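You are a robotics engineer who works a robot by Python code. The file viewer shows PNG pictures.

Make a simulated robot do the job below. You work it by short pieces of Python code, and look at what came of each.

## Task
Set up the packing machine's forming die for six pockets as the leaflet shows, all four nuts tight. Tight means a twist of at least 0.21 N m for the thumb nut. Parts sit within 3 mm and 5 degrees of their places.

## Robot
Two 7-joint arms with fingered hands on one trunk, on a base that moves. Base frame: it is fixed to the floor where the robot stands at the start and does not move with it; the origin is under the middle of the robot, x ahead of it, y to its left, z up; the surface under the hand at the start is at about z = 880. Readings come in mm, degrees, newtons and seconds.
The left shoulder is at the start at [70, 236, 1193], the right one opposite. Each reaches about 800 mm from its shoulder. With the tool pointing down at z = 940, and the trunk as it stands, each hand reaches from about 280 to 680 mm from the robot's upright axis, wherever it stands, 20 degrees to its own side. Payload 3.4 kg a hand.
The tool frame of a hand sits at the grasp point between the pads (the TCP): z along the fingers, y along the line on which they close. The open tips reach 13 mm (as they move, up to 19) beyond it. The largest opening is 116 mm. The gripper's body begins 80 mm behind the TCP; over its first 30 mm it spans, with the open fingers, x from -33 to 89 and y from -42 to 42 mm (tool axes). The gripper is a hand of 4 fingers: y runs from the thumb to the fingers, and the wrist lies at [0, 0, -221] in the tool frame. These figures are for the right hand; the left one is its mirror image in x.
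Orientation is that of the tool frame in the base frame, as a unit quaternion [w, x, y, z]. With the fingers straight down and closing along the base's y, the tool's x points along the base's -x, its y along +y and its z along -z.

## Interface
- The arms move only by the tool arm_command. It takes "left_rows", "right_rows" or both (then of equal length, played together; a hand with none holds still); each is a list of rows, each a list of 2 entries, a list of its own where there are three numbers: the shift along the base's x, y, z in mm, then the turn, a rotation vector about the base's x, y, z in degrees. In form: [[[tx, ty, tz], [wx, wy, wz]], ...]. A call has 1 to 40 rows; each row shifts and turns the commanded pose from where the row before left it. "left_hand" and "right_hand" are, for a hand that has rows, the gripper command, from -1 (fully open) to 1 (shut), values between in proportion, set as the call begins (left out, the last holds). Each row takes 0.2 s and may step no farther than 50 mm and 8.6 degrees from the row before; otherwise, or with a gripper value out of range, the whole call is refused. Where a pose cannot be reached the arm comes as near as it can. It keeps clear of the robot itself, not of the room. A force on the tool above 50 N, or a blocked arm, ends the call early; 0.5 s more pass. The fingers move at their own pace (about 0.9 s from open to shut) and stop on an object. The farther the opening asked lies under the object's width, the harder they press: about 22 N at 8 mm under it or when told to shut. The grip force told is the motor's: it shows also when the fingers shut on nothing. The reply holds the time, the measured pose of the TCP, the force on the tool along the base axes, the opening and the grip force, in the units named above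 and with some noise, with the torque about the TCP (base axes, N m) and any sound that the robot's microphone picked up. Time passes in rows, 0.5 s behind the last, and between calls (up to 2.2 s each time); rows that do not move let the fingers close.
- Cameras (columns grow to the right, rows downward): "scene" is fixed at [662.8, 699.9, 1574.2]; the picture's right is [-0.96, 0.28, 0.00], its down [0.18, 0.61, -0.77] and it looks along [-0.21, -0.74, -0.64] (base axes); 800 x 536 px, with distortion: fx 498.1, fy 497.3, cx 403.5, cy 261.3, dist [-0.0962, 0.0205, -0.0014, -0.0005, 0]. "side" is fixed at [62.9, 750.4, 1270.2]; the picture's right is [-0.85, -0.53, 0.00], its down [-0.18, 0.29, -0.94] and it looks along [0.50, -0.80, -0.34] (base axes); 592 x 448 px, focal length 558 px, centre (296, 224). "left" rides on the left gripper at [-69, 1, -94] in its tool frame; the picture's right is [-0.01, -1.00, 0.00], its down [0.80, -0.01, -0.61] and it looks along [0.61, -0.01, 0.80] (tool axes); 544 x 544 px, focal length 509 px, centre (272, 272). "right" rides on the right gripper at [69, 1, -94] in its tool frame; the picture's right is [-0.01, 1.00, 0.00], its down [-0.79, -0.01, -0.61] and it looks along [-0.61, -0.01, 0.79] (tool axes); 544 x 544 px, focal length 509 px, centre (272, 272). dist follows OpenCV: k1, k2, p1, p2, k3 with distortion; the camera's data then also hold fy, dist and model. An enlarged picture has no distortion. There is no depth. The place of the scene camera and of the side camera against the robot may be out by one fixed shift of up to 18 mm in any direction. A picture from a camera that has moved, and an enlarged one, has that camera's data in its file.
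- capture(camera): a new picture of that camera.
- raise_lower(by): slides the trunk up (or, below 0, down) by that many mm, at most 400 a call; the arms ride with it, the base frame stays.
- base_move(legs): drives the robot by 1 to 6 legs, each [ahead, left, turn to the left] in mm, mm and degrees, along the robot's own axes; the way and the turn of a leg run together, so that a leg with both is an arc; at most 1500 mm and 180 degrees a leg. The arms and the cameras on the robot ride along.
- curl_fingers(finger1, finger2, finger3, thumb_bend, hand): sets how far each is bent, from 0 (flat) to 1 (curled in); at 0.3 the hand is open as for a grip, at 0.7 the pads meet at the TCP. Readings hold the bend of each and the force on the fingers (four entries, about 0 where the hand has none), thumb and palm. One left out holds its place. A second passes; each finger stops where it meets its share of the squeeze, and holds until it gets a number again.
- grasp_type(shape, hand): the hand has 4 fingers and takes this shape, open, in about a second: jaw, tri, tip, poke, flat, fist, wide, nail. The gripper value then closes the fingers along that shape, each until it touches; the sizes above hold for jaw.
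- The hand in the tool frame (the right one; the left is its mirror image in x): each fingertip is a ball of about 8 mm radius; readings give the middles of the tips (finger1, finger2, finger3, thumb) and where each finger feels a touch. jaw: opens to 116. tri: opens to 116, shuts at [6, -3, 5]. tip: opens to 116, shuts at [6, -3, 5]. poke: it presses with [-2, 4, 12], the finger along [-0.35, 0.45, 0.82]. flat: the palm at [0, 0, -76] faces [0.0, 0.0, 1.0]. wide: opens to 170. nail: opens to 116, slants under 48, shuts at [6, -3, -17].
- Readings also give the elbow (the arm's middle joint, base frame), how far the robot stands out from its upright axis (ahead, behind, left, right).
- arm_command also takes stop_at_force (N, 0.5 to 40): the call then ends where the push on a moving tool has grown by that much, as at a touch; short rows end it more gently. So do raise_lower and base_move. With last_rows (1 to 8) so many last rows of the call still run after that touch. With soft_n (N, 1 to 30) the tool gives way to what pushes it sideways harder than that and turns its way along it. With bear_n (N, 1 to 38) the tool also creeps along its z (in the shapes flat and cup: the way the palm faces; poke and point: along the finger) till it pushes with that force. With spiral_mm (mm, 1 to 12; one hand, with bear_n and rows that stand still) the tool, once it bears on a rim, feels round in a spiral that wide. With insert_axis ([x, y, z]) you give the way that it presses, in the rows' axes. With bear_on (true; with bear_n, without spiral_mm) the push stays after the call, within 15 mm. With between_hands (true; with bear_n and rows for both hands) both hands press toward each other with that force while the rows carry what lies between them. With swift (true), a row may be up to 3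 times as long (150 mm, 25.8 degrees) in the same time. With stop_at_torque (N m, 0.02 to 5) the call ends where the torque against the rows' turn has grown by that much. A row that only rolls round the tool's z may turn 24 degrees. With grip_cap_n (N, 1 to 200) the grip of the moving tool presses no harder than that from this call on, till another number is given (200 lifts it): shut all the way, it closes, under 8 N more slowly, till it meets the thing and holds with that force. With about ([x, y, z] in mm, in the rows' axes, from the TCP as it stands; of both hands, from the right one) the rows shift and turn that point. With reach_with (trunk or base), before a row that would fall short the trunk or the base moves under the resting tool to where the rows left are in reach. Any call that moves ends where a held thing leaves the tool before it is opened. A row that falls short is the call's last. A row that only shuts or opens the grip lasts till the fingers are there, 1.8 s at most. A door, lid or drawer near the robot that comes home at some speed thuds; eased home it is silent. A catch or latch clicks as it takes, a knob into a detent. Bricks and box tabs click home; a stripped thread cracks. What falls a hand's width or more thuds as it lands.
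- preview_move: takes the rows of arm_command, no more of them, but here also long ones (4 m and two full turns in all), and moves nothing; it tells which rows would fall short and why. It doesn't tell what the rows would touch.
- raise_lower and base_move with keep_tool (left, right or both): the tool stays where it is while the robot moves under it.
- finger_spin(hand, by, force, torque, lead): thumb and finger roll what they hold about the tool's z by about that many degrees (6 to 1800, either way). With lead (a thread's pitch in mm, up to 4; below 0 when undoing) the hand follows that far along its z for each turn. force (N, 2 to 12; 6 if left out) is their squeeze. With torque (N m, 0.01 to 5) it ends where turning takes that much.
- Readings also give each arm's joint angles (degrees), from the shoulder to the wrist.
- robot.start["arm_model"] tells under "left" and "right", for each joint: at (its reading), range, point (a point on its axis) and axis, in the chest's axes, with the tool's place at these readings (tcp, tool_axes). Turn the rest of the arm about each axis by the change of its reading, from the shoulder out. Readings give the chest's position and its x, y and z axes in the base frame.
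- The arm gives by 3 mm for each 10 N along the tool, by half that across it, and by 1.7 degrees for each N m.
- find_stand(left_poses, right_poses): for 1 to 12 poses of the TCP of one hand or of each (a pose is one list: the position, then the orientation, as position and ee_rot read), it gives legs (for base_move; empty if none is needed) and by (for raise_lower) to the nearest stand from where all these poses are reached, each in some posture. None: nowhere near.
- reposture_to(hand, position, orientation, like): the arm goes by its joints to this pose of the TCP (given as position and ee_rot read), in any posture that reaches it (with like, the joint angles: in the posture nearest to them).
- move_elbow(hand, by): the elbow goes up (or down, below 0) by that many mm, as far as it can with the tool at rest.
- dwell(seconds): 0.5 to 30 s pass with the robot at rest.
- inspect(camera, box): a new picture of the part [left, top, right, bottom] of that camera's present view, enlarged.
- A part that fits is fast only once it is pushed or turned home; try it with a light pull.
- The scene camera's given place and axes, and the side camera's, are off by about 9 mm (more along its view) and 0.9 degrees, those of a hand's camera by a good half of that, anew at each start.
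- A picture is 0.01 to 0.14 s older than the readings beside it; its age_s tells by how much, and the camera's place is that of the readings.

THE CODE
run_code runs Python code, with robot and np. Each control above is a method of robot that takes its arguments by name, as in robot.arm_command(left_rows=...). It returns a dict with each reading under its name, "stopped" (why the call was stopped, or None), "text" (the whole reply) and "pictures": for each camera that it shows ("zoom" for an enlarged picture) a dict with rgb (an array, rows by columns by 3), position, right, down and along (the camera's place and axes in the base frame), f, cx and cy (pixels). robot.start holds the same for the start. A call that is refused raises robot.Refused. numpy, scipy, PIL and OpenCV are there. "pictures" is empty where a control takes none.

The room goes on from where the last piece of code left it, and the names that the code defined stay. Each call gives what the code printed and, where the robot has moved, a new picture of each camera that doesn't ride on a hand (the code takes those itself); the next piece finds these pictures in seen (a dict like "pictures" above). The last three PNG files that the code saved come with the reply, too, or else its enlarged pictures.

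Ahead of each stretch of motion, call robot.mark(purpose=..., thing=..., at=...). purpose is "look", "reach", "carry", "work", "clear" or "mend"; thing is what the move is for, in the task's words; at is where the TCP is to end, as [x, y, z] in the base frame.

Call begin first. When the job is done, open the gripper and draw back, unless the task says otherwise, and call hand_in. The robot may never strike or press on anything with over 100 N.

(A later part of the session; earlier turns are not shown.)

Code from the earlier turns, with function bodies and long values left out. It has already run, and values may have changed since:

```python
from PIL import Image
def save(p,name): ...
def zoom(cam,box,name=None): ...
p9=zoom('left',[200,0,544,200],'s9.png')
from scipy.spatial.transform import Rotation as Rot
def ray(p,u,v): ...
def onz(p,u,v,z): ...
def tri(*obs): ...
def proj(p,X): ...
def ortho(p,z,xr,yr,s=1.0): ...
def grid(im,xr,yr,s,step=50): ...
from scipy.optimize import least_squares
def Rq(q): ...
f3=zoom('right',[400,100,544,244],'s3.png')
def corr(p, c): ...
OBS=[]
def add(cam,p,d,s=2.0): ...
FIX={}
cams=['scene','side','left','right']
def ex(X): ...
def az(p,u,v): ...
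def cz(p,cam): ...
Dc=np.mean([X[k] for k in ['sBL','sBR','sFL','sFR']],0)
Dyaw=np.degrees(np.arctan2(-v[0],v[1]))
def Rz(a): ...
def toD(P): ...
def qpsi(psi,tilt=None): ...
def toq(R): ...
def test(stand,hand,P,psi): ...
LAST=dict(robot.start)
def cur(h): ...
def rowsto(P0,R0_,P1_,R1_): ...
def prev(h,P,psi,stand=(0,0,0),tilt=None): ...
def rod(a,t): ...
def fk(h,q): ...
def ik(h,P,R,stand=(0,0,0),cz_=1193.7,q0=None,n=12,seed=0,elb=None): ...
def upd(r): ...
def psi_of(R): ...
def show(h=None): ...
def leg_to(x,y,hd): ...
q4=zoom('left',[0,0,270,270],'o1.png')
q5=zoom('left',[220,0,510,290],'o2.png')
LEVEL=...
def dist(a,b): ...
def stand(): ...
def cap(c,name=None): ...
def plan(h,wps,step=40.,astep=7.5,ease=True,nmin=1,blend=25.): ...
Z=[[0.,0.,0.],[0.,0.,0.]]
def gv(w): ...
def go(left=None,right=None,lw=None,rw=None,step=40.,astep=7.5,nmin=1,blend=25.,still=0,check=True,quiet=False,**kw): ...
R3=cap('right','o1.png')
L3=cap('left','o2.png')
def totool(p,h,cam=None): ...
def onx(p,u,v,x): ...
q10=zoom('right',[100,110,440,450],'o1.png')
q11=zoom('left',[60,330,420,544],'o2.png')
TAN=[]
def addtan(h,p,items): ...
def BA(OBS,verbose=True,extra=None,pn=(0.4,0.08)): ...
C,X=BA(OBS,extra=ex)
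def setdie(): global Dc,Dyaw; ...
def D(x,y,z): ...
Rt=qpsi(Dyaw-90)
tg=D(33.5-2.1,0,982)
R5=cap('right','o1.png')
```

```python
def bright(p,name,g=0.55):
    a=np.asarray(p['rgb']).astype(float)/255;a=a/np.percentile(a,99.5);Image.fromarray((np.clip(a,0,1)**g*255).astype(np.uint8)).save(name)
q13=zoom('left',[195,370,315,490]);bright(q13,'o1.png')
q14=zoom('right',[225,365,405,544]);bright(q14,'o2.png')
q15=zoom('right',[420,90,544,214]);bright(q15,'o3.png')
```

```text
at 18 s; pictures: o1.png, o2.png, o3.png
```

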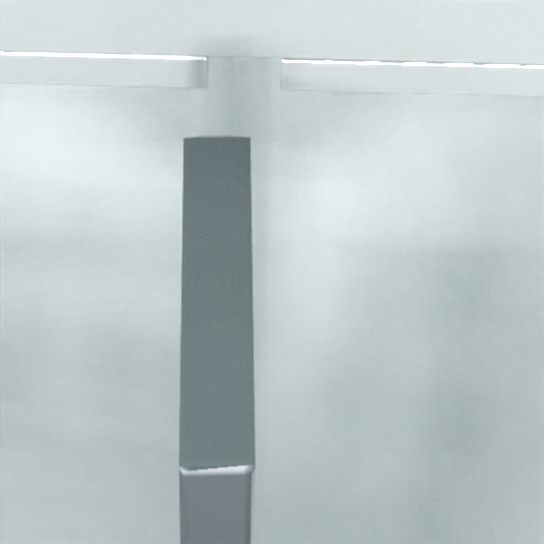

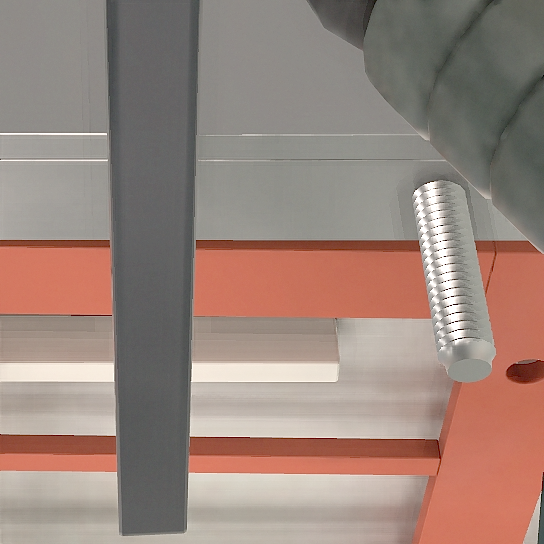

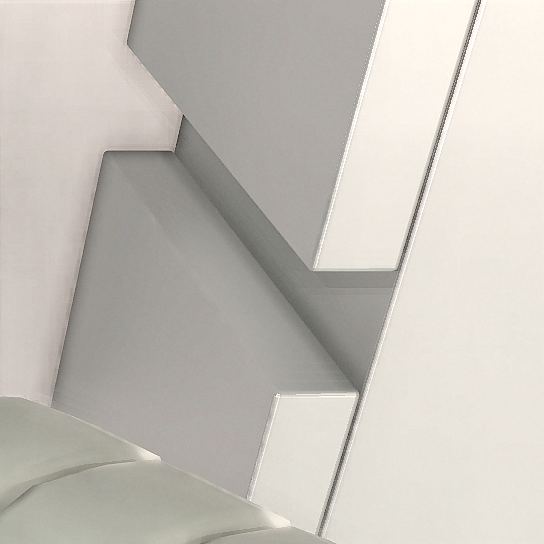

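```python
DPN=['x','y','yaw','a','b','t','w','s','zt','zf','sx','sy','zs','ox','oy']
DP0=dict(x=383.3,y=-174.2,yaw=3.54,a=95,b=114,t=6,w=9.4,s=33.5,zt=939,zf=896,sx=75,sy=128,zs=966,ox=119,oy=139.5)
DEXP={'sBL':'sx,sy,zs','sBR':'sx,-sy,zs','sFL':'-sx,sy,zs','sFR':'-sx,-sy,zs','dBL':'ox,oy,zt','dBR':'ox,-oy,zt','dFL':'-ox,oy,zt','dFR':'-ox,-oy,zt'}
def addD(cam,p,items,s=1.5):
    for (u,v),e in items:
        if e.count(',')==1: e+=',zt'
        DEXP[e]=e;OBS.append((cam,p,e,u,v,s))
addD('right',f3,[((312,68),'s-w/2,-b-t'),((348,67),'s-w/2,-b'),((303,120),'s+w/2,-b-t'),((335,118),'s+w/2,-b'),((250,404),'a,-b-t'),((303,291),'a,-b,zf')])
addD('left',p9,[((336,156),'-a,w/2'),((355,154),'-a,-w/2'),((337,167),'-a-t,w/2'),((355,166),'-a-t,-w/2'),((105,167),'-a,b'),((83,13),'-s+w/2,b+t'),((96,13),'-s+w/2,b'),((85,35),'-s-w/2,b+t'),((98,35),'-s-w/2,b')])
addD('left',q4,[((177,127),'-s+w/2,b+t'),((193,131),'-s+w/2,b'),((174,152),'-s-w/2,b+t'),((189,155),'-s-w/2,b'),((179,299),'-a,b'),((210,256),'-a,b,zf'),((449,371),'-a,w/2'),((469,376),'-a,-w/2'),((446,384),'-a-t,w/2'),((466,389),'-a-t,-w/2'),((455,326),'-a,w/2,zf'),((477,332),'-a,-w/2,zf')])
addD('left',q5,[((386,132),'s+w/2,-b'),((399,135),'s+w/2,-b-t'),((375,153),'s-w/2,-b'),((389,157),'s-w/2,-b-t'),((313,285),'-s+w/2,-b'),((326,289),'-s+w/2,-b-t'),((304,304),'-s-w/2,-b'),((317,307),'-s-w/2,-b-t'),((253,412),'-a,-b'),((243,366),'-a,-b,zf')])
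addD('left',q11,[((92,294),'-s-w/2,b+t'),((117,295),'-s+w/2,b+t'),((272,298),'s-w/2,b+t'),((297,299),'s+w/2,b+t')],1.0)
addD('left',q13,[((207,58),'s-w/2,b+t'),((281,60),'s+w/2,b+t'),((207,88),'s-w/2,b'),((281,91),'s+w/2,b')],1.5)
addD('right',q15,[((313,270),'a,w/2'),((397,270),'a+t,w/2'),((275,393),'a,-w/2'),((358,392),'a+t,-w/2'),((104,152),'a,-w/2,zf'),((175,151),'a+t,-w/2,zf'),((127,45),'a,w/2,zf')],2.5)
addD('right',q14,[((469,371),'sx,-sy,zs'),((439,193),'sx,-sy,zt')],2)
_cc={}
def diepts(dp):
    R=Rz(dp['yaw']);o=np.array([dp['x'],dp['y'],0]);out={}
    for n,e in DEXP.items():
        if e not in _cc: _cc[e]=compile(e,'e','eval')
        out[n]=o+R@np.array(eval(_cc[e],{},dp))
    return out
DP=dict(DP0)
def BA(OBS,verbose=True,extra=None,pn=(0.35,0.07)):
    global DP,VIEWS
    names=sorted({o[2] for o in OBS if o[2] not in FIX and o[2] not in DEXP})
    X0={}
    for n in names:
        ob=[(o[1],o[3],o[4]) for o in OBS if o[2]==n]
        if len({tuple(np.round(np.array(o[0]['position'])/10)) for o in ob})>1: X0[n]=X[n] if n in X else tri(*ob)[0]
    names=[n for n in names if n in X0]
    use=[o for o in OBS if o[2] in X0 or o[2] in FIX or o[2] in DEXP]
    views=[]
    def vid(cam,p):
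        if cam in('scene','side'): return -1
        for i,(c,pos,al) in enumerate(views):
            if c==cam and np.linalg.norm(pos-p['position'])<0.01: return i
        views.append((cam,np.array(p['position']),np.array(p['along'])));return len(views)-1
    groups={}
    for o in use: groups.setdefault(id(o[1]),(o[0],o[1],vid(o[0],o[1]),[]))[3].append(o)
    nv=len(views);nn=len(names);nd=len(DPN)
    sig={'scene':[10,10,14,.7,.7,.7],'side':[10,10,14,.7,.7,.7],'left':[3,3,4,.35,.35,.35],'right':[3,3,4,.35,.35,.35]}
    def res(x,det=False):
        C={c:x[6*i:6*i+6] for i,c in enumerate(cams)}
        X=dict(FIX);X.update({n:x[24+3*i:27+3*i] for i,n in enumerate(names)})
        V=x[24+3*nn:24+3*nn+6*nv].reshape(-1,6);rad=x[-1];dp=dict(zip(DPN,x[-1-nd:-1]));X.update(diepts(dp))
        r=[];lab=[]
        for cam,p,v,os_ in groups.values():
            q=corr(p,C[cam]+(V[v] if v>=0 else 0))
            e=(proj(q,np.array([X[o[2]] for o in os_]))-np.array([o[3:5] for o in os_]))/np.array([o[5] for o in os_])[:,None]
            r.append(e.ravel());lab+=os_
        t=[]
        for h,p,Q,u,v in TAN:
            o,d_=ray(corr(p,C[h]),u,v);t.append((np.linalg.norm(np.cross(Q-o,d_))-rad)/0.5)
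        if det: return C,X,np.concatenate(r).reshape(-1,2),lab,V,rad,t,dp
        r.append(t)
        for c in cams: r.append(C[c]/sig[c])
        r.append((V/([pn[0]]*3+[pn[1]]*3)).ravel());r.append([(rad-8)/0.5])
        for g in LEVEL:
            z=np.array([X[n][2] for n in g if n in X]); r.append((z-z.mean())/0.2)
        if extra: r.append(extra(X))
        return np.concatenate(r)
    x0=np.concatenate([C[c] for c in cams]+[X0[n] for n in names]+[np.zeros(6*nv),[DP[k] for k in DPN],[8.]])
    sol=least_squares(res,x0,loss='soft_l1',x_scale='jac',max_nfev=30)
    C_,X_,r,lab,V,rad,t,DP=res(sol.x,True);VIEWS=[(w[0],w[1],v) for v,w in zip(V,views)]
    if verbose:
        for c in cams: print(c,np.round(C_[c],2).tolist())
        print('rms',np.sqrt((r**2).mean()),'rad',rad,np.array(t))
        for v,w in zip(V,views): print(w[0],w[1],np.round(v,2).tolist())
        for o,e in zip(lab,r):
            if np.abs(e).max()>2: print('out',o[0],o[2],e)
        print({k:round(float(v),2) for k,v in DP.items()})
    return C_,X_
def czv(p,cam):
    for c,pos,v in VIEWS:
        if c==cam and np.linalg.norm(pos-p['position'])<0.01: return corr(p,C[cam]+v)
    return cz(p,cam)
C,X=BA(OBS,extra=ex);setdie()
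P,R=cur('right');zb=P[2]-34;ztop=P[2]+8.7
Q13=czv(q13,'left');Q14=czv(q14,'right')
def ony(p,u,v,y):
    o,d_=ray(p,u,v);o=toD(o);d_=Rz(-Dyaw)@d_;return o+d_*(y-o[1])/d_[1]
print('TCP in die',toD(P))
for uv in [(184,138),(250,137),(179,468),(255,467)]: print(uv,ony(Q13,*uv,119+toD(P)[1]))
for uv in [(120,535),(187,533)]: print(uv,toD(onz(Q14,*uv,ztop)))
R5c=czv(R5,'right')
for uv in [(256,258),(296,258),(259,295),(293,295),(250,0),(303,0)]: print(uv,toD(onz(R5c,*uv,ztop)))
```

```text
scene [-5.04, 7.48, -0.92, -0.23, -0.51, 0.31]
side [-9.32, 11.24, -6.24, 0.26, 0.06, 0.5]
left [3.96, -2.31, -4.47, -0.2, 0.06, -0.1]
right [1.99, -0.68, 0.57, -0.33, -0.13, -0.03]
rms 2.798174231085875 rad 8.041934300718731 [ 0.5 -3.6  0.7 -2.7 -0.1  1.2  1.  -0.4]
left [ 412.4  -65.4 1316.2] [-0.02, -0.05, -0.02, 0.01, 0.01, -0.03]
right [ 295.7 -429.9 1263.3] [0.02, 0.11, -0.03, -0.02, -0.01, -0.0]
right [ 501.4 -526.7 1263.6] [0.26, -0.14, 0.06, 0.01, 0.05, 0.03]
left [ 487.2 -143.9 1315.9] [-0.08, 0.2, -0.03, -0.06, -0.04, -0.02]
right [ 655.9 -459.6 1104. ] [-0.14, 0.03, -0.11, -0.01, -0.01, -0.07]
right [ 651.1 -457.8 1016.3] [0.59, 0.36, -0.09, -0.05, 0.02, 0.01]
left [ 397.6  162.8 1124. ] [0.09, -0.21, 0.02, 0.04, 0.03, 0.07]
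left [ 397.3  164.5 1123. ] [0.04, 0.03, 0.0, -0.01, 0.01, -0.0]
right [ 410.5 -104.8 1079. ] [-0.33, 0.09, 0.77, 0.02, -0.03, 0.01]
out scene sBR [-0.6 -2. ]
out right a,-b,zf [-58.2   3.7]
out left sBL [2.1 2. ]
{'x': 384.21, 'y': -174.34, 'yaw': 3.51, 'a': 94.95, 'b': 113.79, 't': 5.8, 'w': 9.06, 's': 33.04, 'zt': 938.85, 'zf': 895.09, 'sx': 74.87, 'sy': 128.03, 'zs': 966.31, 'ox': 118.67, 'oy': 139.69}
TCP in die [ 29.1   0.9 983.9]
(184, 138) [ 26.4 119.9 951.2]
(250, 137) [ 34.2 119.9 950.8]
(179, 468) [ 28.2 119.9 993.4]
(255, 467) [ 36.1 119.9 993.1]
(120, 535) [  28.3 -118.5  992.6]
(187, 533) [  36.2 -118.   992.6]
(256, 258) [ 28.3   5.7 992.6]
(296, 258) [ 36.6   5.7 992.6]
(259, 295) [ 28.7  -4.3 992.6]
(293, 295) [ 36.2  -4.3 992.6]
(250, 0) [ 28.6  53.3 992.6]
(303, 0) [ 36.5  53.2 992.6]
at 18 s; pictures: none, as the robot has not moved
```

```python
OBS[:]=[o for o in OBS if not(o[1] is f3 and o[2]=='a,-b,zf')]
def dvec(x,y,z): return Rz(Dyaw)@np.array([x,y,z],float)
def rel(h,sh,rv=(0,0,0),n=2,still=0,w=None,quiet=False,die=True,**kw):
    sh=dvec(*sh) if die else np.array(sh,float);rv=dvec(*rv) if die else np.array(rv,float)
    rows=[[[float(a) for a in sh/n],[float(a) for a in rv/n]]]*n+[Z]*still
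    a={h+'_rows':rows}
    if w is not None: a[h+'_hand']=gv(w)
    P0,R0_=cur(h)
    r=upd(robot.arm_command(**a,**kw));P1_,R1_=cur(h)
    if not quiet:
        print('moved(die)',np.round(Rz(-Dyaw)@(P1_-P0),2).tolist(),'rot',np.round(Rz(-Dyaw)@np.degrees(Rot.from_matrix(R1_@R0_.T).as_rotvec()),2).tolist(),'TCP(die)',toD(P1_));show(h)
        extra=[l for l in r['text'].split('\n') if not l.startswith(('left_','right_','clock','trunk travel','robot x','stands out','chest','left joints','right joints'))]
        if extra: print(extra)
    return r
r=rel('right',(1.25,-0.7,-9),(0,-2.5,0),n=2)
q16=zoom('left',[195,370,315,490]);bright(q16,'o1.png')
q17=zoom('right',[225,365,405,544]);bright(q17,'o2.png')
q18=zoom('right',[150,0,544,394]);bright(q18,'o3.png')
```

```text
moved(die) [1.7, -1.71, -8.8] rot [-0.15, -2.51, -0.17] TCP(die) [ 30.8  -0.8 975.1]
right [ 415.  -173.3  975.1] psi -86.44 tiltxy [2.58, 0.24] F [0.0, -0.7, -1.7] T [0.01, -0.01, 0.0] w 3.3 g 21.7 q [86.0, 36.0, -86.0, 129.0, 86.0, -94.0, 109.0]
t 18.7 stopped None base [76.2, -220.1, 19.7] chest [78.9, -217.5, 1191.2]
at 19 s; pictures: scene, side, o1.png, o2.png, o3.png
```

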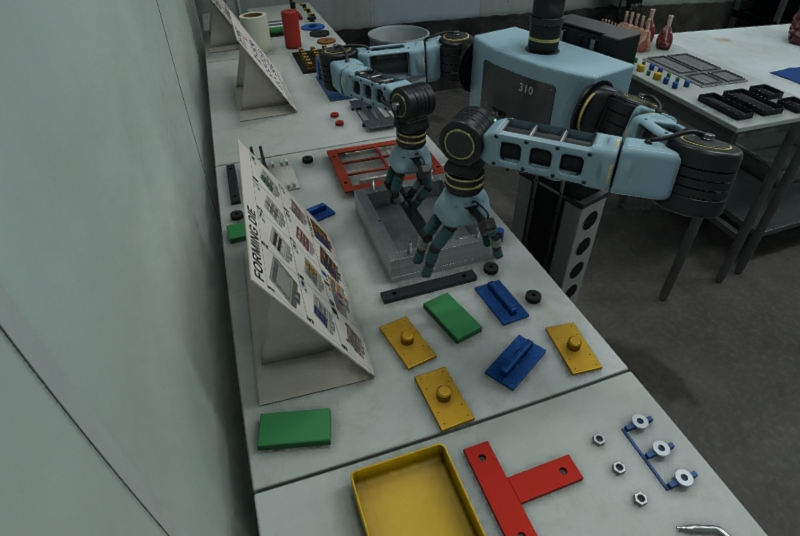

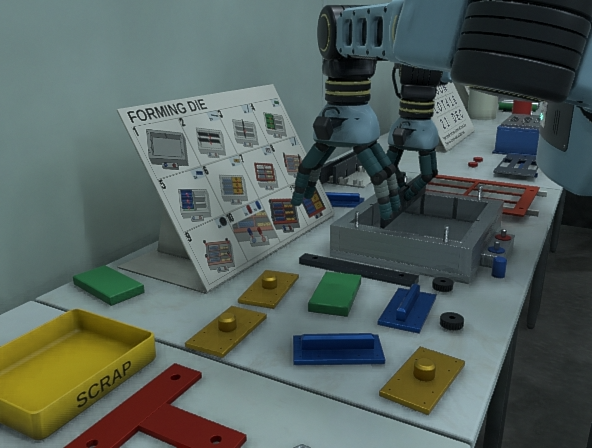

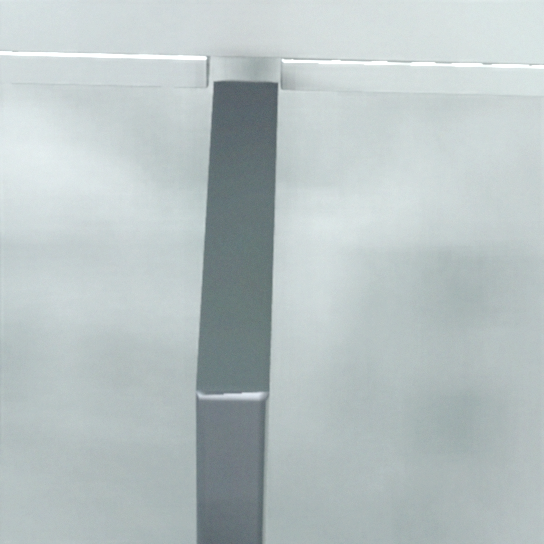

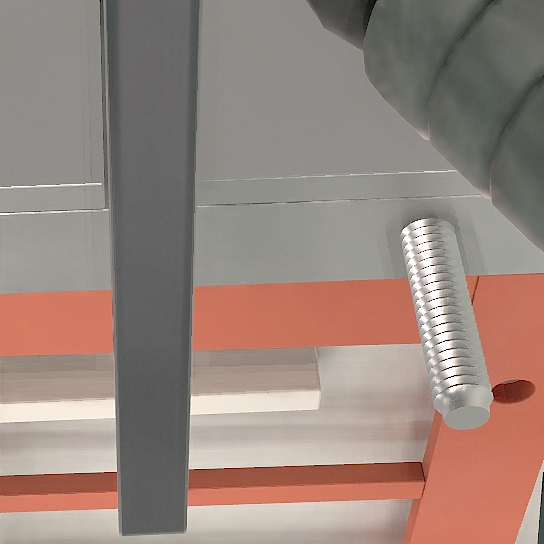

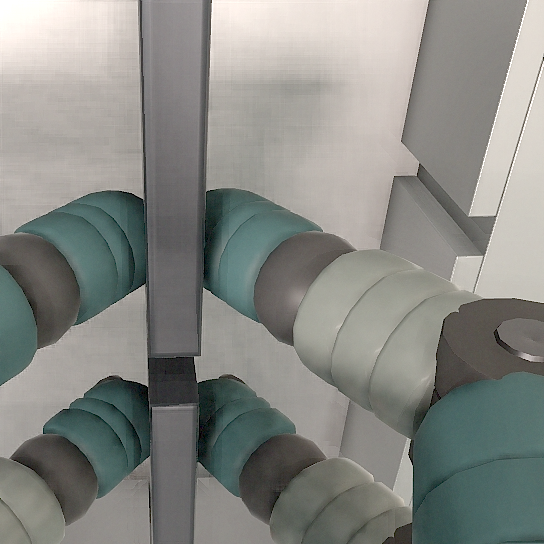

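```python
P,R=cur('right');ztop=P[2]+8.7
Q16=cz(q16,'left');Q17=cz(q17,'right');Q18=cz(q18,'right');zt=DP['zt']
print('slot near',[toD(onz(Q16,*uv,zt)) for uv in [(207,57),(281,60)]])
for uv in [(214,81),(278,81),(197,394),(269,394)]: print(uv,ony(Q16,*uv,118.5))
print('far slot left edge',[toD(onz(Q17,*uv,zt)) for uv in [(103,183),(104,209)]],'stud',toD(onz(Q17,467,417,DP['zs'])))
print('div far top',[toD(onz(Q17,*uv,ztop)) for uv in [(120,535),(187,533)]])
print('notch',[toD(onz(Q18,*uv,ztop)) for uv in [(148,356),(201,355),(151,405),(198,404)]])
print('back slot',[toD(onz(Q18,*uv,zt)) for uv in [(469,215),(497,215),(456,256),(483,256)]])
```

```text
slot near [array([ 28.4, 119.8, 938.8]), array([ 37.5, 119.6, 938.8])]
(214, 81) [ 29.4 118.5 941.5]
(278, 81) [ 37.2 118.5 941.2]
(197, 394) [ 29.5 118.5 983.9]
(269, 394) [ 37.2 118.5 983.8]
far slot left edge [array([  28.3, -114.2,  938.8]), array([  28.3, -120.2,  938.8])] stud [  75.2 -129.8  966.3]
div far top [array([  29.1, -120. ,  983.8]), array([  37. , -120.3,  983.8])]
notch [array([ 29.5,   4.5, 983.8]), array([ 37.5,   4.4, 983.8]), array([ 29.7,  -5.1, 983.8]), array([ 37.2,  -5.2, 983.8])]
back slot [array([ 95.8,   4.9, 938.8]), array([101.6,   4.7, 938.8]), array([ 95.4,  -4.4, 938.8]), array([101.2,  -4.6, 938.8])]
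at 19 s; pictures: none, as the robot has not moved
```

```python
def dn(h,steps,sh0=(0,0,0),rv0=(0,0,0),quiet=False,still=0,**kw):
    rows=[[[0.,0.,-float(s)],[0.,0.,0.]] for s in steps]+[Z]*still
    rows[0][0]=[float(a) for a in np.array(rows[0][0])+dvec(*sh0)];rows[0][1]=[float(a) for a in dvec(*rv0)]
    P0,R0_=cur(h);r=upd(robot.arm_command(**{h+'_rows':rows},**kw));P1_,R1_=cur(h)
    if not quiet:
        print('moved(die)',np.round(Rz(-Dyaw)@(P1_-P0),2).tolist(),'rot',np.round(Rz(-Dyaw)@np.degrees(Rot.from_matrix(R1_@R0_.T).as_rotvec()),2).tolist(),'TCP(die)',toD(P1_));show(h)
        extra=[l for l in r['text'].split('\n') if not l.startswith(('left_','right_','clock','trunk travel','robot x','stands out','chest','left joints','right joints'))]
        if extra: print(extra)
    return r
r=dn('right',[0.5,2,2,2,3,4,5,5,5,5,5,4,3,2],sh0=(-0.2,0.6,0),stop_at_force=6)
q=zoom('left',[195,340,315,460]);bright(q,'o1.png');bright(cap('right'),'o2.png',0.7)
```

```text
moved(die) [-0.79, 0.25, -47.1] rot [-0.08, 0.08, 0.08] TCP(die) [ 30.   -0.6 928. ]
right [ 414.2 -173.1  928. ] psi -86.35 tiltxy [2.51, 0.16] F [0.7, 0.7, 1.6] T [0.04, 0.0, 0.05] w 3.4 g 22.1 q [81.0, 36.0, -90.0, 128.0, 78.0, -91.0, 108.0]
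t 21.7 stopped None base [76.2, -220.1, 19.7] chest [78.6, -217.5, 1191.3]
at 22 s; pictures: scene, side, o1.png, o2.png
```

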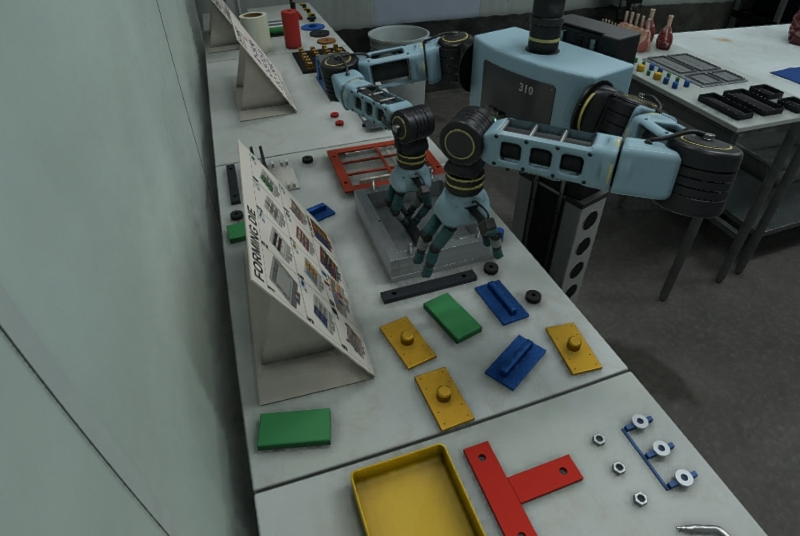

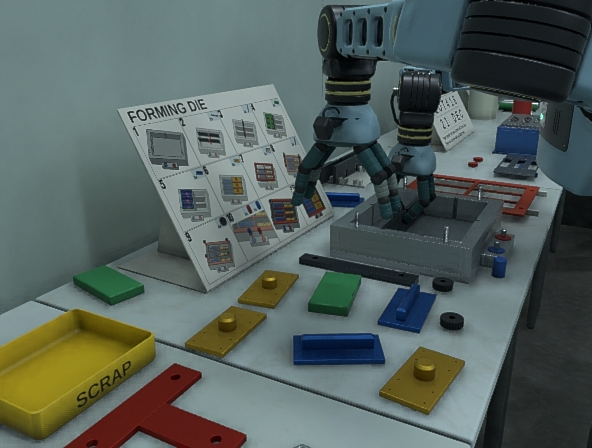

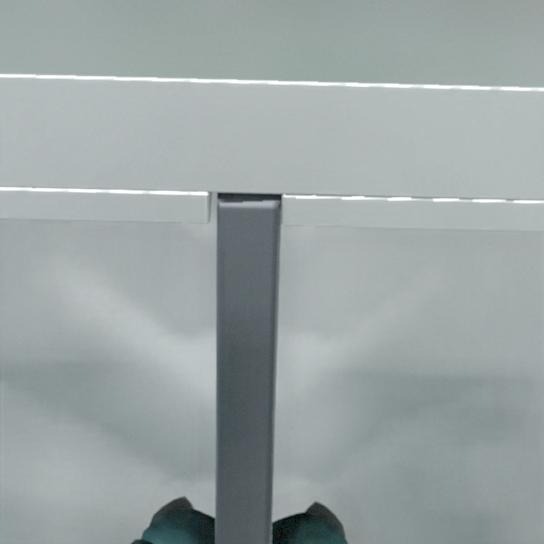

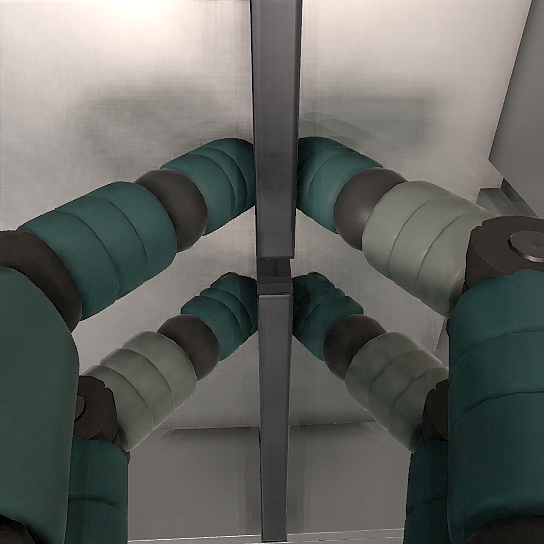

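```python
def go(left=None,right=None,lw=None,rw=None,step=40.,astep=7.5,nmin=1,blend=25.,still=0,pre=0,check=True,quiet=False,**kw):
    a={}
    T={h:w for h,w in (('left',left),('right',right)) if w is not None}
    rows={h:plan(h,w,step,astep,nmin=nmin,blend=blend) for h,w in T.items()}
    n=max(len(v) for v in rows.values())
    for h in rows:
        if len(rows[h])<n: rows[h]=plan(h,T[h],step,astep,nmin=n,blend=blend)
        a[h+'_rows']=[Z]*pre+rows[h]+[Z]*still
    if check:
        pr=robot.preview_move(**a)
        if 'fall short' in pr['text']: print('PREVIEW',pr['text']);raise RuntimeError('short')
    if lw is not None: a['left_hand']=gv(lw)
    if rw is not None: a['right_hand']=gv(rw)
    r=upd(robot.arm_command(**a,**kw))
    if not quiet:
        for h in T: show(h)
        extra=[l for l in r['text'].split('\n') if not l.startswith(('left_','right_','clock','trunk travel','robot x','stands out','chest','left joints','right joints'))]
        if extra: print(extra)
    return r
d2c=np.mean([X[k] for k in ['d2mn','d2mf','d2pn','d2pf']],0);v=X['d2pn']+X['d2pf']-X['d2mn']-X['d2mf'];d2yaw=np.degrees(np.arctan2(-v[0],v[1]));print(d2c,d2yaw)
Rd2=qpsi(d2yaw-90,Rz(d2yaw)@[0,5,0])
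P,R=cur('right')
wp=[(P+[0,0,30],R),(P+[15,-15,80],R),((690,-470,1005),Rd2),(d2c+[0,0,50],Rd2),(d2c+[0,0,19],Rd2)]
pr=robot.preview_move(right_rows=plan('right',wp+[(d2c+[4,0,-2],Rd2)],45));print(pr['text'])
robot.mark(purpose='clear',thing='first long divider',at=list(map(float,P+[0,0,30])))
if 'fall short' not in pr['text']:
    r=upd(robot.arm_command(right_rows=[Z],right_hand=gv(17)))
    robot.mark(purpose='reach',thing='second long divider',at=list(map(float,d2c+[4,0,-1])))
    r=go(right=wp,step=45,blend=30)
    R6=cap('right','o1.png');print(LAST['right_fingertips'])
    q19=zoom('right',[170,60,430,320],'o2.png')
```

```text
[ 735.5 -519.5  929.2] 3.130623073294205
every row is in reach
right fingertips at the last pose, as now bent (base frame): [[750.0, -499.0, 922.0], [751.0, -537.0, 922.0], [734.0, -538.0, 923.0], [732.0, -500.0, 923.0]]
right [ 736.1 -519.1  949.8] psi -86.91 tiltxy [-4.94, -0.05] F [0.2, -0.9, 0.4] T [0.01, 0.01, -0.01] w 16.8 g 0.0 q [82.0, 59.0, -81.0, 54.0, 86.0, -94.0, 12.0]
t 27.3 stopped None base [76.2, -220.1, 19.7] chest [80.4, -218.2, 1195.6]
[[18.4, 16.8, 4.5], [-19.5, 17.0, 3.7], [-18.8, -16.9, 4.0], [19.3, -17.0, 5.7]]
at 27 s; pictures: scene, side, o1.png, o2.png
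```

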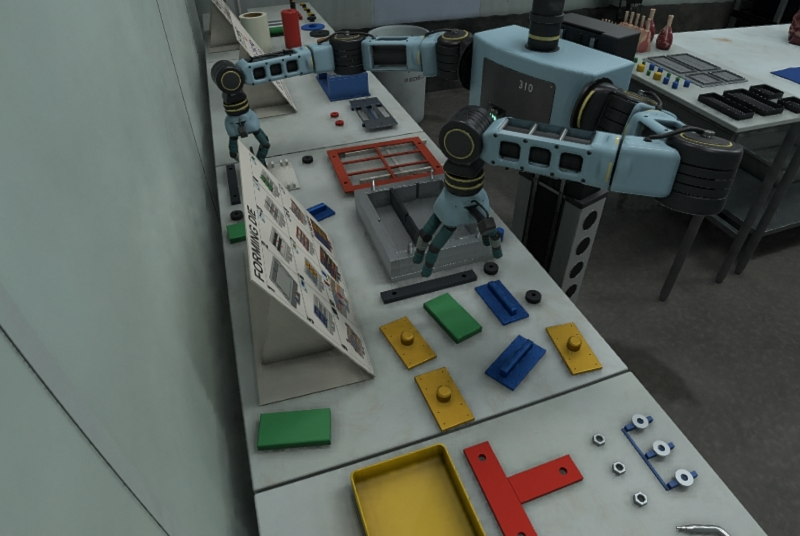

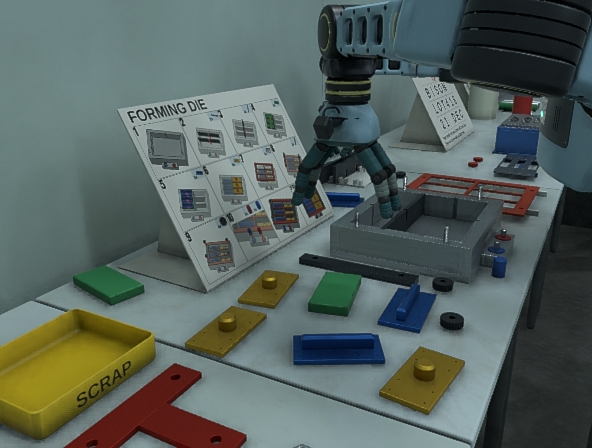

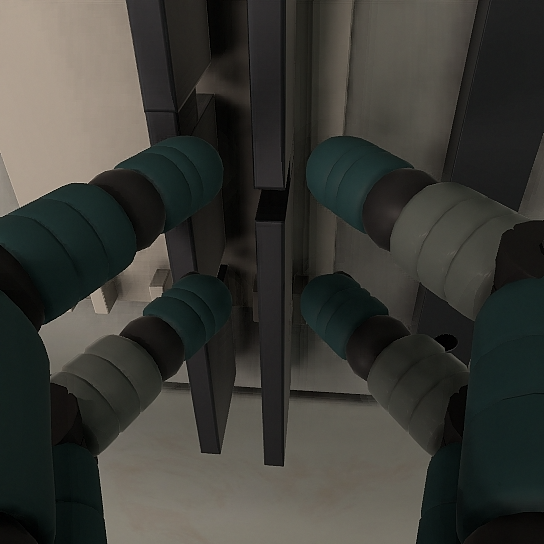

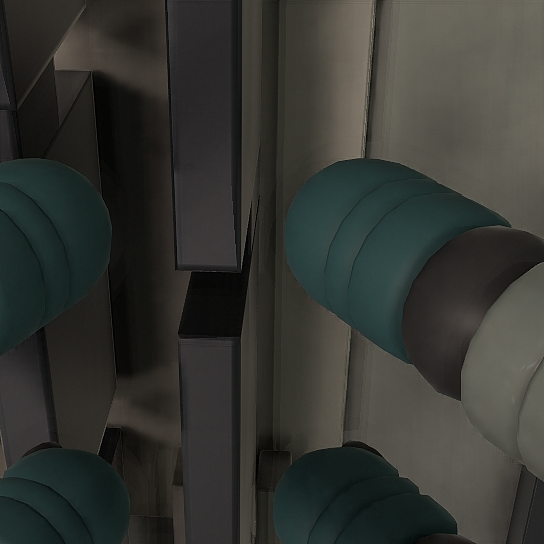

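```python
P,R=cur('right');Q=cz(q19,'right');Q6=cz(R6,'right');zt2=929.3
loc=lambda A:Rz(-d2yaw)@(A-P)
for uv in [(175,270),(241,270),(178,338),(241,338),(167,0),(242,0)]: print(uv,loc(onz(Q,*uv,zt2)))
for uv in [(264.5,465),(284,466),(200,453),(220,454),(143,110),(177,112)]: print(uv,loc(onz(Q6,*uv,zt2)))
print([loc(P+R@np.array(t)) for t in LAST['right_fingertips']])
for i,uv in [(0,(285,225)),(3,(112,230)),(1,(273,495)),(2,(130,490))]:
    o,d_=ray(Q,*uv);T=P+R@np.array(LAST['right_fingertips'][i]);print(i,np.linalg.norm(np.cross(T-o,d_)))
```

```text
(175, 270) [ -4.1   5.1 -20.5]
(241, 270) [  3.8   5.4 -20.5]
(178, 338) [ -4.1  -4.4 -20.5]
(241, 338) [  3.9  -4.1 -20.5]
(167, 0) [ -4.   36.1 -20.5]
(242, 0) [  3.7  36.2 -20.5]
(264.5, 465) [  -3.7 -118.2  -20.5]
(284, 466) [   4.1 -117.9  -20.5]
(200, 453) [ -29.3 -113.1  -20.5]
(220, 454) [ -21.3 -112.8  -20.5]
(143, 110) [-29.3  24.7 -20.5]
(177, 112) [-21.3  24.4 -20.5]
[array([16.4, 18.4, -5.9]), array([ 16.6, -19.5,  -5.2]), array([-17.2, -18.8,  -2.6]), array([-17.4,  19.3,  -4.1])]
0 7.188575046021342
3 9.212563845846773
1 8.108062898544375
2 9.211613778638418
at 27 s; pictures: none, as the robot has not moved
```

```python
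def rows_(h,lst,w=None,quiet=False,**kw):
    rows=[[[float(a) for a in dvec(*s[:3])],[float(a) for a in (dvec(*s[3:6]) if len(s)>3 else (0,0,0))]] for s in lst]
    a={h+'_rows':rows}
    if w is not None: a[h+'_hand']=gv(w)
    P0,R0_=cur(h);r=upd(robot.arm_command(**a,**kw));P1_,R1_=cur(h)
    if not quiet:
        print('moved(die)',np.round(Rz(-Dyaw)@(P1_-P0),2).tolist(),'rot',np.round(Rz(-Dyaw)@np.degrees(Rot.from_matrix(R1_@R0_.T).as_rotvec()),2).tolist(),'TCP(die)',toD(P1_));show(h)
        print('tips',LAST[h+'_fingertips'],'ff',LAST[h+'_finger forces'])
        extra=[l for l in r['text'].split('\n') if not l.startswith(('left_','right_','clock','trunk travel','robot x','stands out','chest','left joints','right joints'))]
        if extra: print(extra)
    return r
r=rows_('right',[(1.2,0,-3),(1.0,0,-4),(0,0,-4),(0,0,-3),(0.2,0,-3),(1.5,0,-3),(1.6,0,-3)],w=9,stop_at_force=5)
bright(cap('right'),'o1.png',0.7)
```

```text
moved(die) [4.8, -0.09, -23.8] rot [0.0, 0.0, 0.0] TCP(die) [ 334.9 -365.8  926. ]
right [ 740.9 -518.9  926. ] psi -86.91 tiltxy [-4.94, -0.05] F [-1.2, -0.4, 0.0] T [0.0, 0.0, 0.0] w 9.5 g 0.0 q [79.0, 56.0, -81.0, 50.0, 86.0, -91.0, 10.0]
t 29.3 stopped None base [76.2, -220.1, 19.7] chest [80.1, -218.1, 1195.6]
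tips [[18.9, 11.9, 4.7], [-19.4, 12.6, 5.0], [-19.0, -12.7, 4.9], [19.5, -13.3, 4.7]] ff [0.0, 0.0, 0.3, 0.0, 0.5, 0.0]
at 29 s; pictures: scene, side, o1.png
```

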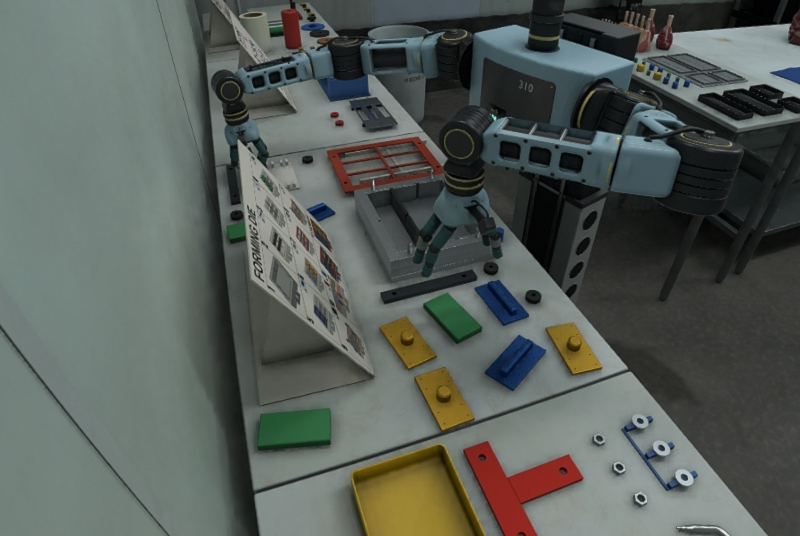

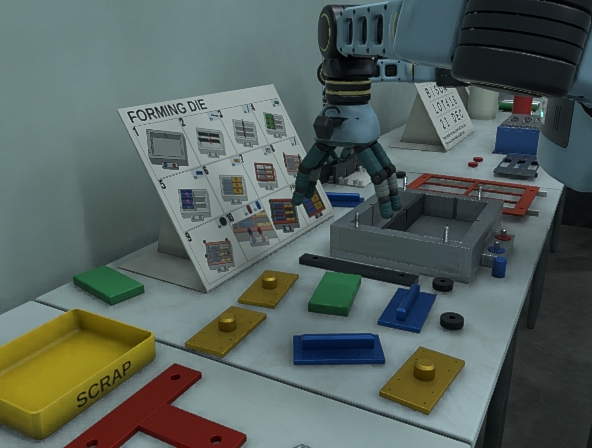

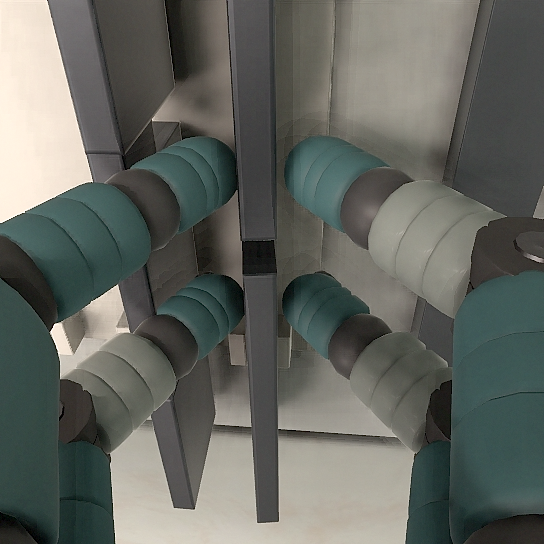

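```python
r=rows_('right',[(-0.5,0,0),(0,0,0),(0,0,0)],w=0)
if LAST['right_width']>1.5 and min(np.array(LAST['right_finger forces'])[[0,1,2,4]])>8:
    robot.mark(purpose='carry',thing='second long divider',at=list(map(float,D(-33,0,933))))
    r=rows_('right',[(0,0,4),(0,0,6),(0,0,8),(0,0,8)],stop_at_force=10)
bright(cap('right'),'o1.png',0.7)
```

```text
moved(die) [-0.27, 0.42, 0.3] rot [-0.16, 0.17, 0.01] TCP(die) [ 334.6 -365.4  926.3]
right [ 740.6 -518.5  926.3] psi -86.91 tiltxy [-5.1, -0.22] F [-2.2, 0.3, -0.7] T [-0.05, 0.02, 0.02] w 5.4 g 22.2 q [79.0, 56.0, -81.0, 50.0, 86.0, -91.0, 10.0]
t 30.3 stopped None base [76.2, -220.1, 19.7] chest [80.2, -218.1, 1195.6]
tips [[19.1, 6.5, 3.7], [-19.3, 7.9, 3.0], [-18.8, -9.6, 3.8], [19.6, -10.1, 3.5]] ff [19.5, 19.4, 20.0, 0.1, 20.8, 0.0]
moved(die) [0.94, -1.06, 25.7] rot [0.16, -0.17, -0.01] TCP(die) [ 335.6 -366.4  952. ]
right [ 741.6 -519.5  952. ] psi -86.91 tiltxy [-4.94, -0.05] F [0.1, -0.2, -2.6] T [0.02, 0.03, 0.02] w 5.6 g 22.1 q [82.0, 57.0, -80.0, 52.0, 86.0, -95.0, 10.0]
t 31.8 stopped None base [76.2, -220.1, 19.7] chest [80.8, -218.3, 1195.6]
tips [[19.2, 8.3, 4.4], [-19.3, 7.9, 3.0], [-18.8, -9.6, 3.8], [19.6, -10.1, 3.5]] ff [20.6, 19.8, 19.6, 0.1, 20.6, 0.0]
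at 32 s; pictures: scene, side, o1.png
```

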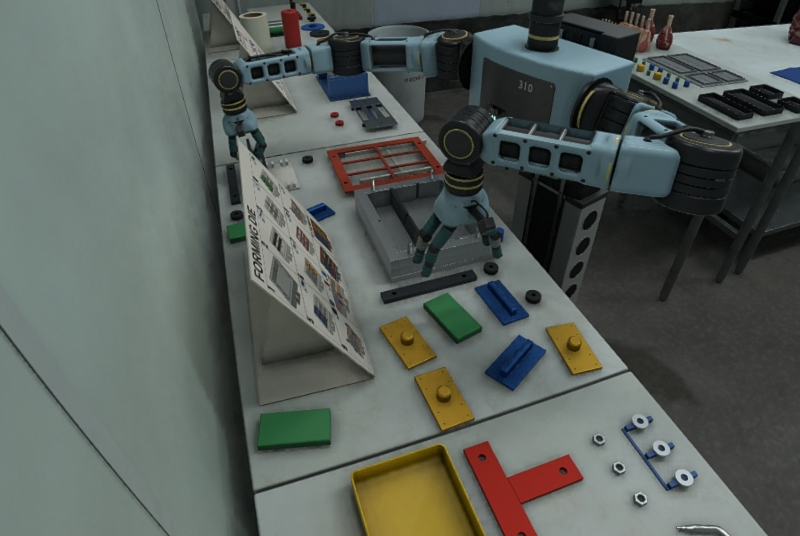

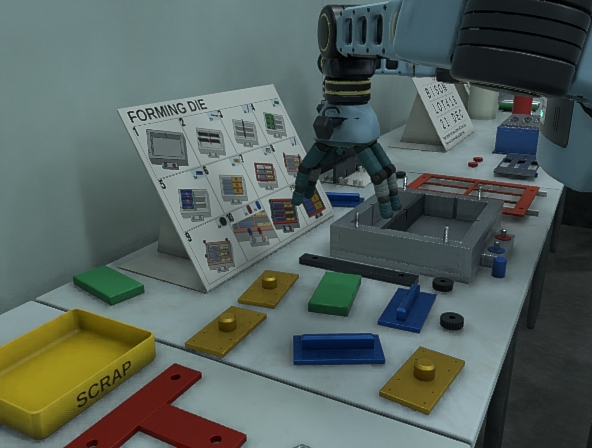

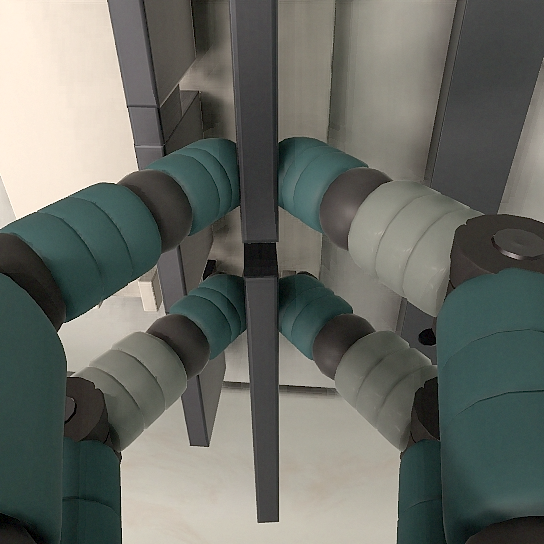

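```python
Rt=qpsi(Dyaw-90);P,R=cur('right')
r=go(right=[(P+[0,0,45],R),((680,-470,1030),Rt),(D(-20,-30,1028),Rt),(D(-32,0,984.5),Rt)],step=45,blend=40)
print(toD(cur('right')[0]))
q20=zoom('left',[75,365,215,505]);bright(q20,'o1.png')
q21=zoom('right',[140,365,320,544]);bright(q21,'o2.png')
q22=zoom('right',[0,0,330,330]);bright(q22,'o3.png')
```

```text
right [ 352.9 -175.2  984. ] psi -86.44 tiltxy [-0.15, -0.33] F [0.6, -0.3, -2.6] T [-0.03, 0.01, -0.01] w 5.3 g 22.6 q [90.0, 31.0, -86.0, 135.0, 93.0, -93.0, 121.0]
t 36.2 stopped None base [76.2, -220.1, 19.7] chest [78.8, -217.7, 1187.4]
[-31.3   1.1 984. ]
at 36 s; pictures: scene, side, o1.png, o2.png, o3.png
```

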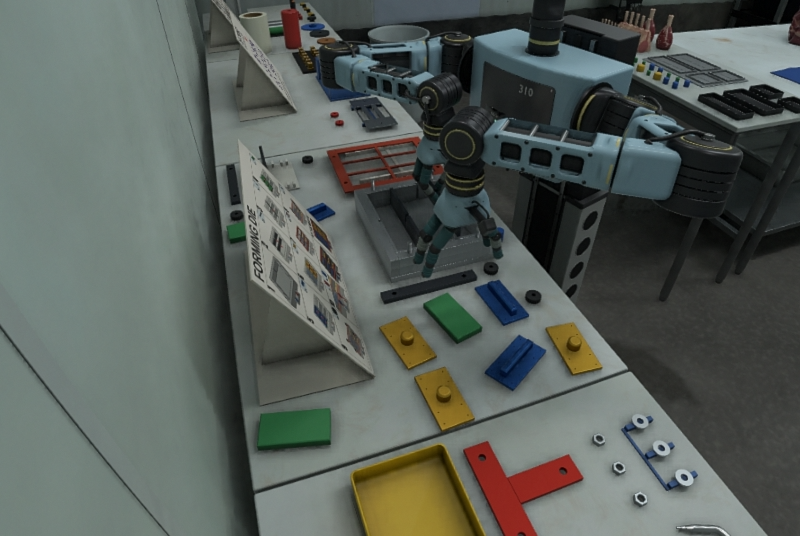

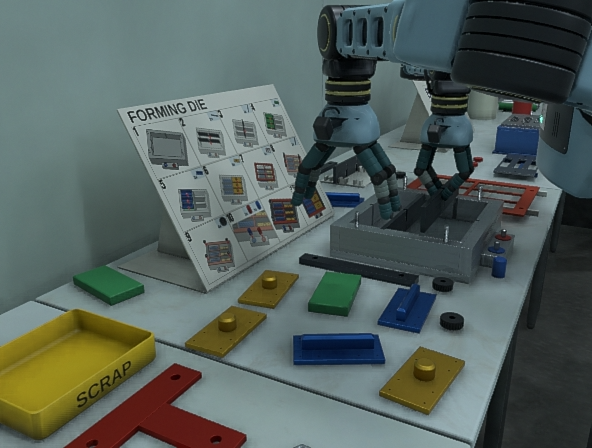

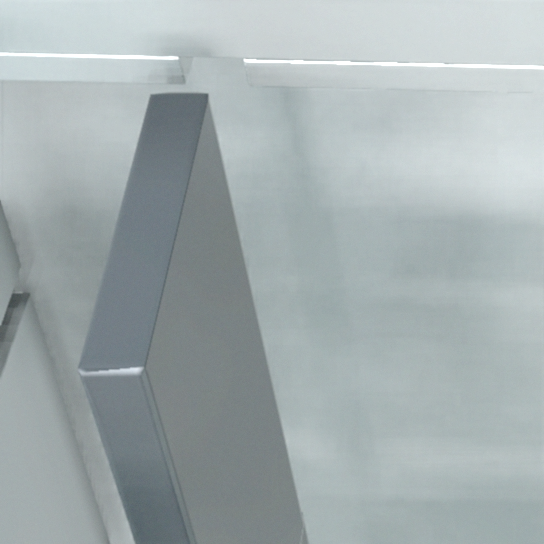

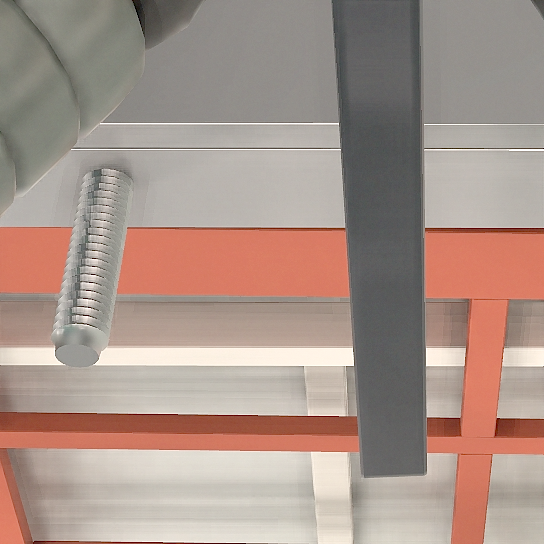

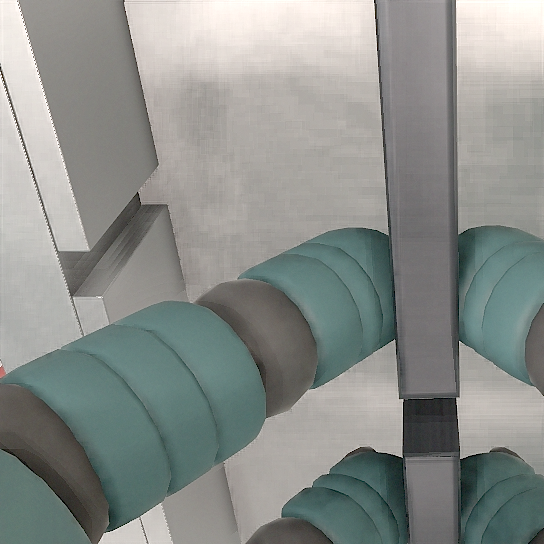

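```python
def fitobj(dieobs,objobs,pose0,sig=(3,3,1.5,3,3,3),pn=(0.5,0.1),verbose=True):
    """dieobs: (cam,pic,uv,expr or xyz in die frame); objobs: (cam,pic,uv,xyz in part); pose in the die frame: xyz + rotvec deg"""
    cs=sorted({o[0] for o in dieobs+objobs})
    def dp(e):
        if isinstance(e,str):
            if e.count(',')==1: e+=',zt'
            e=eval(e,{},DP)
        return D(*e)
    def res(x):
        Rr=Rot.from_rotvec(np.radians(x[3:6])).as_matrix();r=[]
        V={c:x[6+6*i:12+6*i] for i,c in enumerate(cs)}
        for c,p,uv,e in dieobs:
            r+=list((proj(corr(p,C[c]+V[c]),dp(e))[0]-uv)/max(1.0,p['f']/1300))
        for c,p,uv,e in objobs:
            r+=list((proj(corr(p,C[c]+V[c]),D(*(x[:3]+Rr@np.array(e,float))))[0]-uv)/max(1.0,p['f']/1300))
        n=len(r)
        r+=list((x[:6]-pose0)/sig)
        for c in cs: r+=list(V[c]/([pn[0]]*3+[pn[1]]*3))
        return np.array(r)
    s=least_squares(res,np.concatenate([pose0,np.zeros(6*len(cs))]),loss='soft_l1')
    cov=np.linalg.inv(s.jac.T@s.jac)
    if verbose:
        print('pose',np.round(s.x[:6],2).tolist(),'sd',np.round(np.sqrt(np.diag(cov))[:6],2).tolist())
        print('cams',cs,np.round(s.x[6:],2).tolist());print('res',s.fun[:2*len(dieobs+objobs)].reshape(-1,2).round(1).tolist())
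    return s.x[:6]
Lh,Th,Hh=118.8,3.95,42.6
P,R=cur('right')
do=[('left',q20,(178,57),'-s-w/2,b+t'),('left',q20,(244,59),'-s+w/2,b+t'),('left',q20,(185,84),'-s-w/2,b'),('right',q21,(77,355),'-sx,-sy,zs'),('right',q21,(108,180),'-sx,-sy,zt'),
    ('right',q22,(90,251),'-a,w/2'),('right',q22,(57,251),'-a-t,w/2'),('right',q22,(103,296),'-a,-w/2'),('right',q22,(73,296),'-a-t,-w/2'),('right',q22,(169,205),'-a,-w/2,zf'),('right',q22,(158,163),'-a,w/2,zf')]
oo=[('left',q20,(150,95),(-Th,Lh,0)),('left',q20,(208,94),(Th,Lh,0)),('left',q20,(79,371),(-Th,Lh,Hh)),('left',q20,(144,369),(Th,Lh,Hh)),
    ('right',q21,(362,477),(-Th,-Lh,Hh)),('right',q21,(426,475),(Th,-Lh,Hh)),('right',q22,(399,399),(-Th,4.8,Hh)),('right',q22,(459,398),(Th,4.8,Hh)),('right',q22,(404,457),(-Th,-4.8,Hh)),('right',q22,(459,457),(Th,-4.8,Hh))]
ps=fitobj(do,oo,np.array([-33,1,P[2]-39.5,0,0,0.]))
```

```text
pose [-34.37, 2.02, 945.92, 0.08, 2.19, 0.66] sd [0.23, 0.4, 0.3, 0.09, 0.28, 0.07]
cams ['left', 'right'] [0.07, 0.07, -0.07, -0.02, 0.03, 0.01, -0.96, 0.57, -0.26, 0.07, -0.07, -0.48]
res [[0.9, 0.5], [-0.4, 0.2], [0.1, 0.3], [0.4, -2.4], [0.9, 0.8], [-0.4, -0.4], [0.3, -0.5], [-0.4, 0.1], [-1.5, 0.1], [-2.0, -0.2], [0.3, 1.9], [0.3, -1.0], [-0.0, -0.8], [-0.4, 0.0], [-0.1, 0.4], [-0.9, 0.1], [0.5, -0.3], [-0.1, 1.0], [0.7, 0.2], [-1.5, 0.6], [1.2, -1.1]]
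at 36 s; pictures: none, as the robot has not moved
```

```python
for c,p,uv,e in do:
    e2=eval(e if e.count(',')==2 else e+',zt',{},DP)
    print(c,e,np.round(toD(onz(cz(p,c),*uv,e2[2]))-e2,2).tolist())
for c,p,uv,e in oo[4:]: print(np.round(toD(onz(cz(p,c),*uv,987.6)),2).tolist())
for c,p,uv,e in oo[:4]: print(np.round(ony(cz(p,c),*uv,120.3),2).tolist())
for uv in [(100,124),(544,125),(72,148),(544,150)]: print(np.round(toD(onz(cz(q21,'right'),*uv,DP['zt'])),2).tolist())
for uv in [(0,29),(22,0),(0,70)]: print(np.round(toD(onz(cz(q22,'right'),*uv,DP['zt'])),2).tolist())
q23=zoom('right',[300,0,544,244]);bright(q23,'o1.png');q24=zoom('left',[60,430,330,544]);bright(q24,'o2.png')
```

```text
left -s-w/2,b+t [-0.33, 0.4, 0.0]
left -s+w/2,b+t [-0.07, 0.32, 0.0]
left -s-w/2,b [-0.18, 0.33, 0.0]
right -sx,-sy,zs [0.56, 0.75, 0.0]
right -sx,-sy,zt [0.71, 1.47, 0.0]
right -a,w/2 [1.88, 0.81, 0.0]
right -a-t,w/2 [1.8, 0.86, 0.0]
right -a,-w/2 [1.85, 0.97, 0.0]
right -a-t,-w/2 [2.11, 1.02, 0.0]
right -a,-w/2,zf [2.39, 0.73, 0.0]
right -a,w/2,zf [2.02, 1.17, 0.0]
[-34.83, -117.61, 987.6]
[-27.09, -117.14, 987.6]
[-35.64, 6.72, 987.6]
[-27.8, 6.82, 987.6]
[-35.39, -2.98, 987.6]
[-27.82, -3.03, 987.6]
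[-40.08, 120.3, 945.97]
[-32.14, 120.3, 945.55]
[-38.32, 120.3, 988.42]
[-30.53, 120.3, 987.97]
[-73.62, -113.17, 938.85]
[-9.52, -113.78, 938.85]
[-78.46, -118.77, 938.85]
[-9.23, -119.64, 938.85]
[-96.86, 41.42, 938.85]
[-92.26, 45.31, 938.85]
[-98.84, 35.62, 938.85]
at 36 s; pictures: o1.png, o2.png
```

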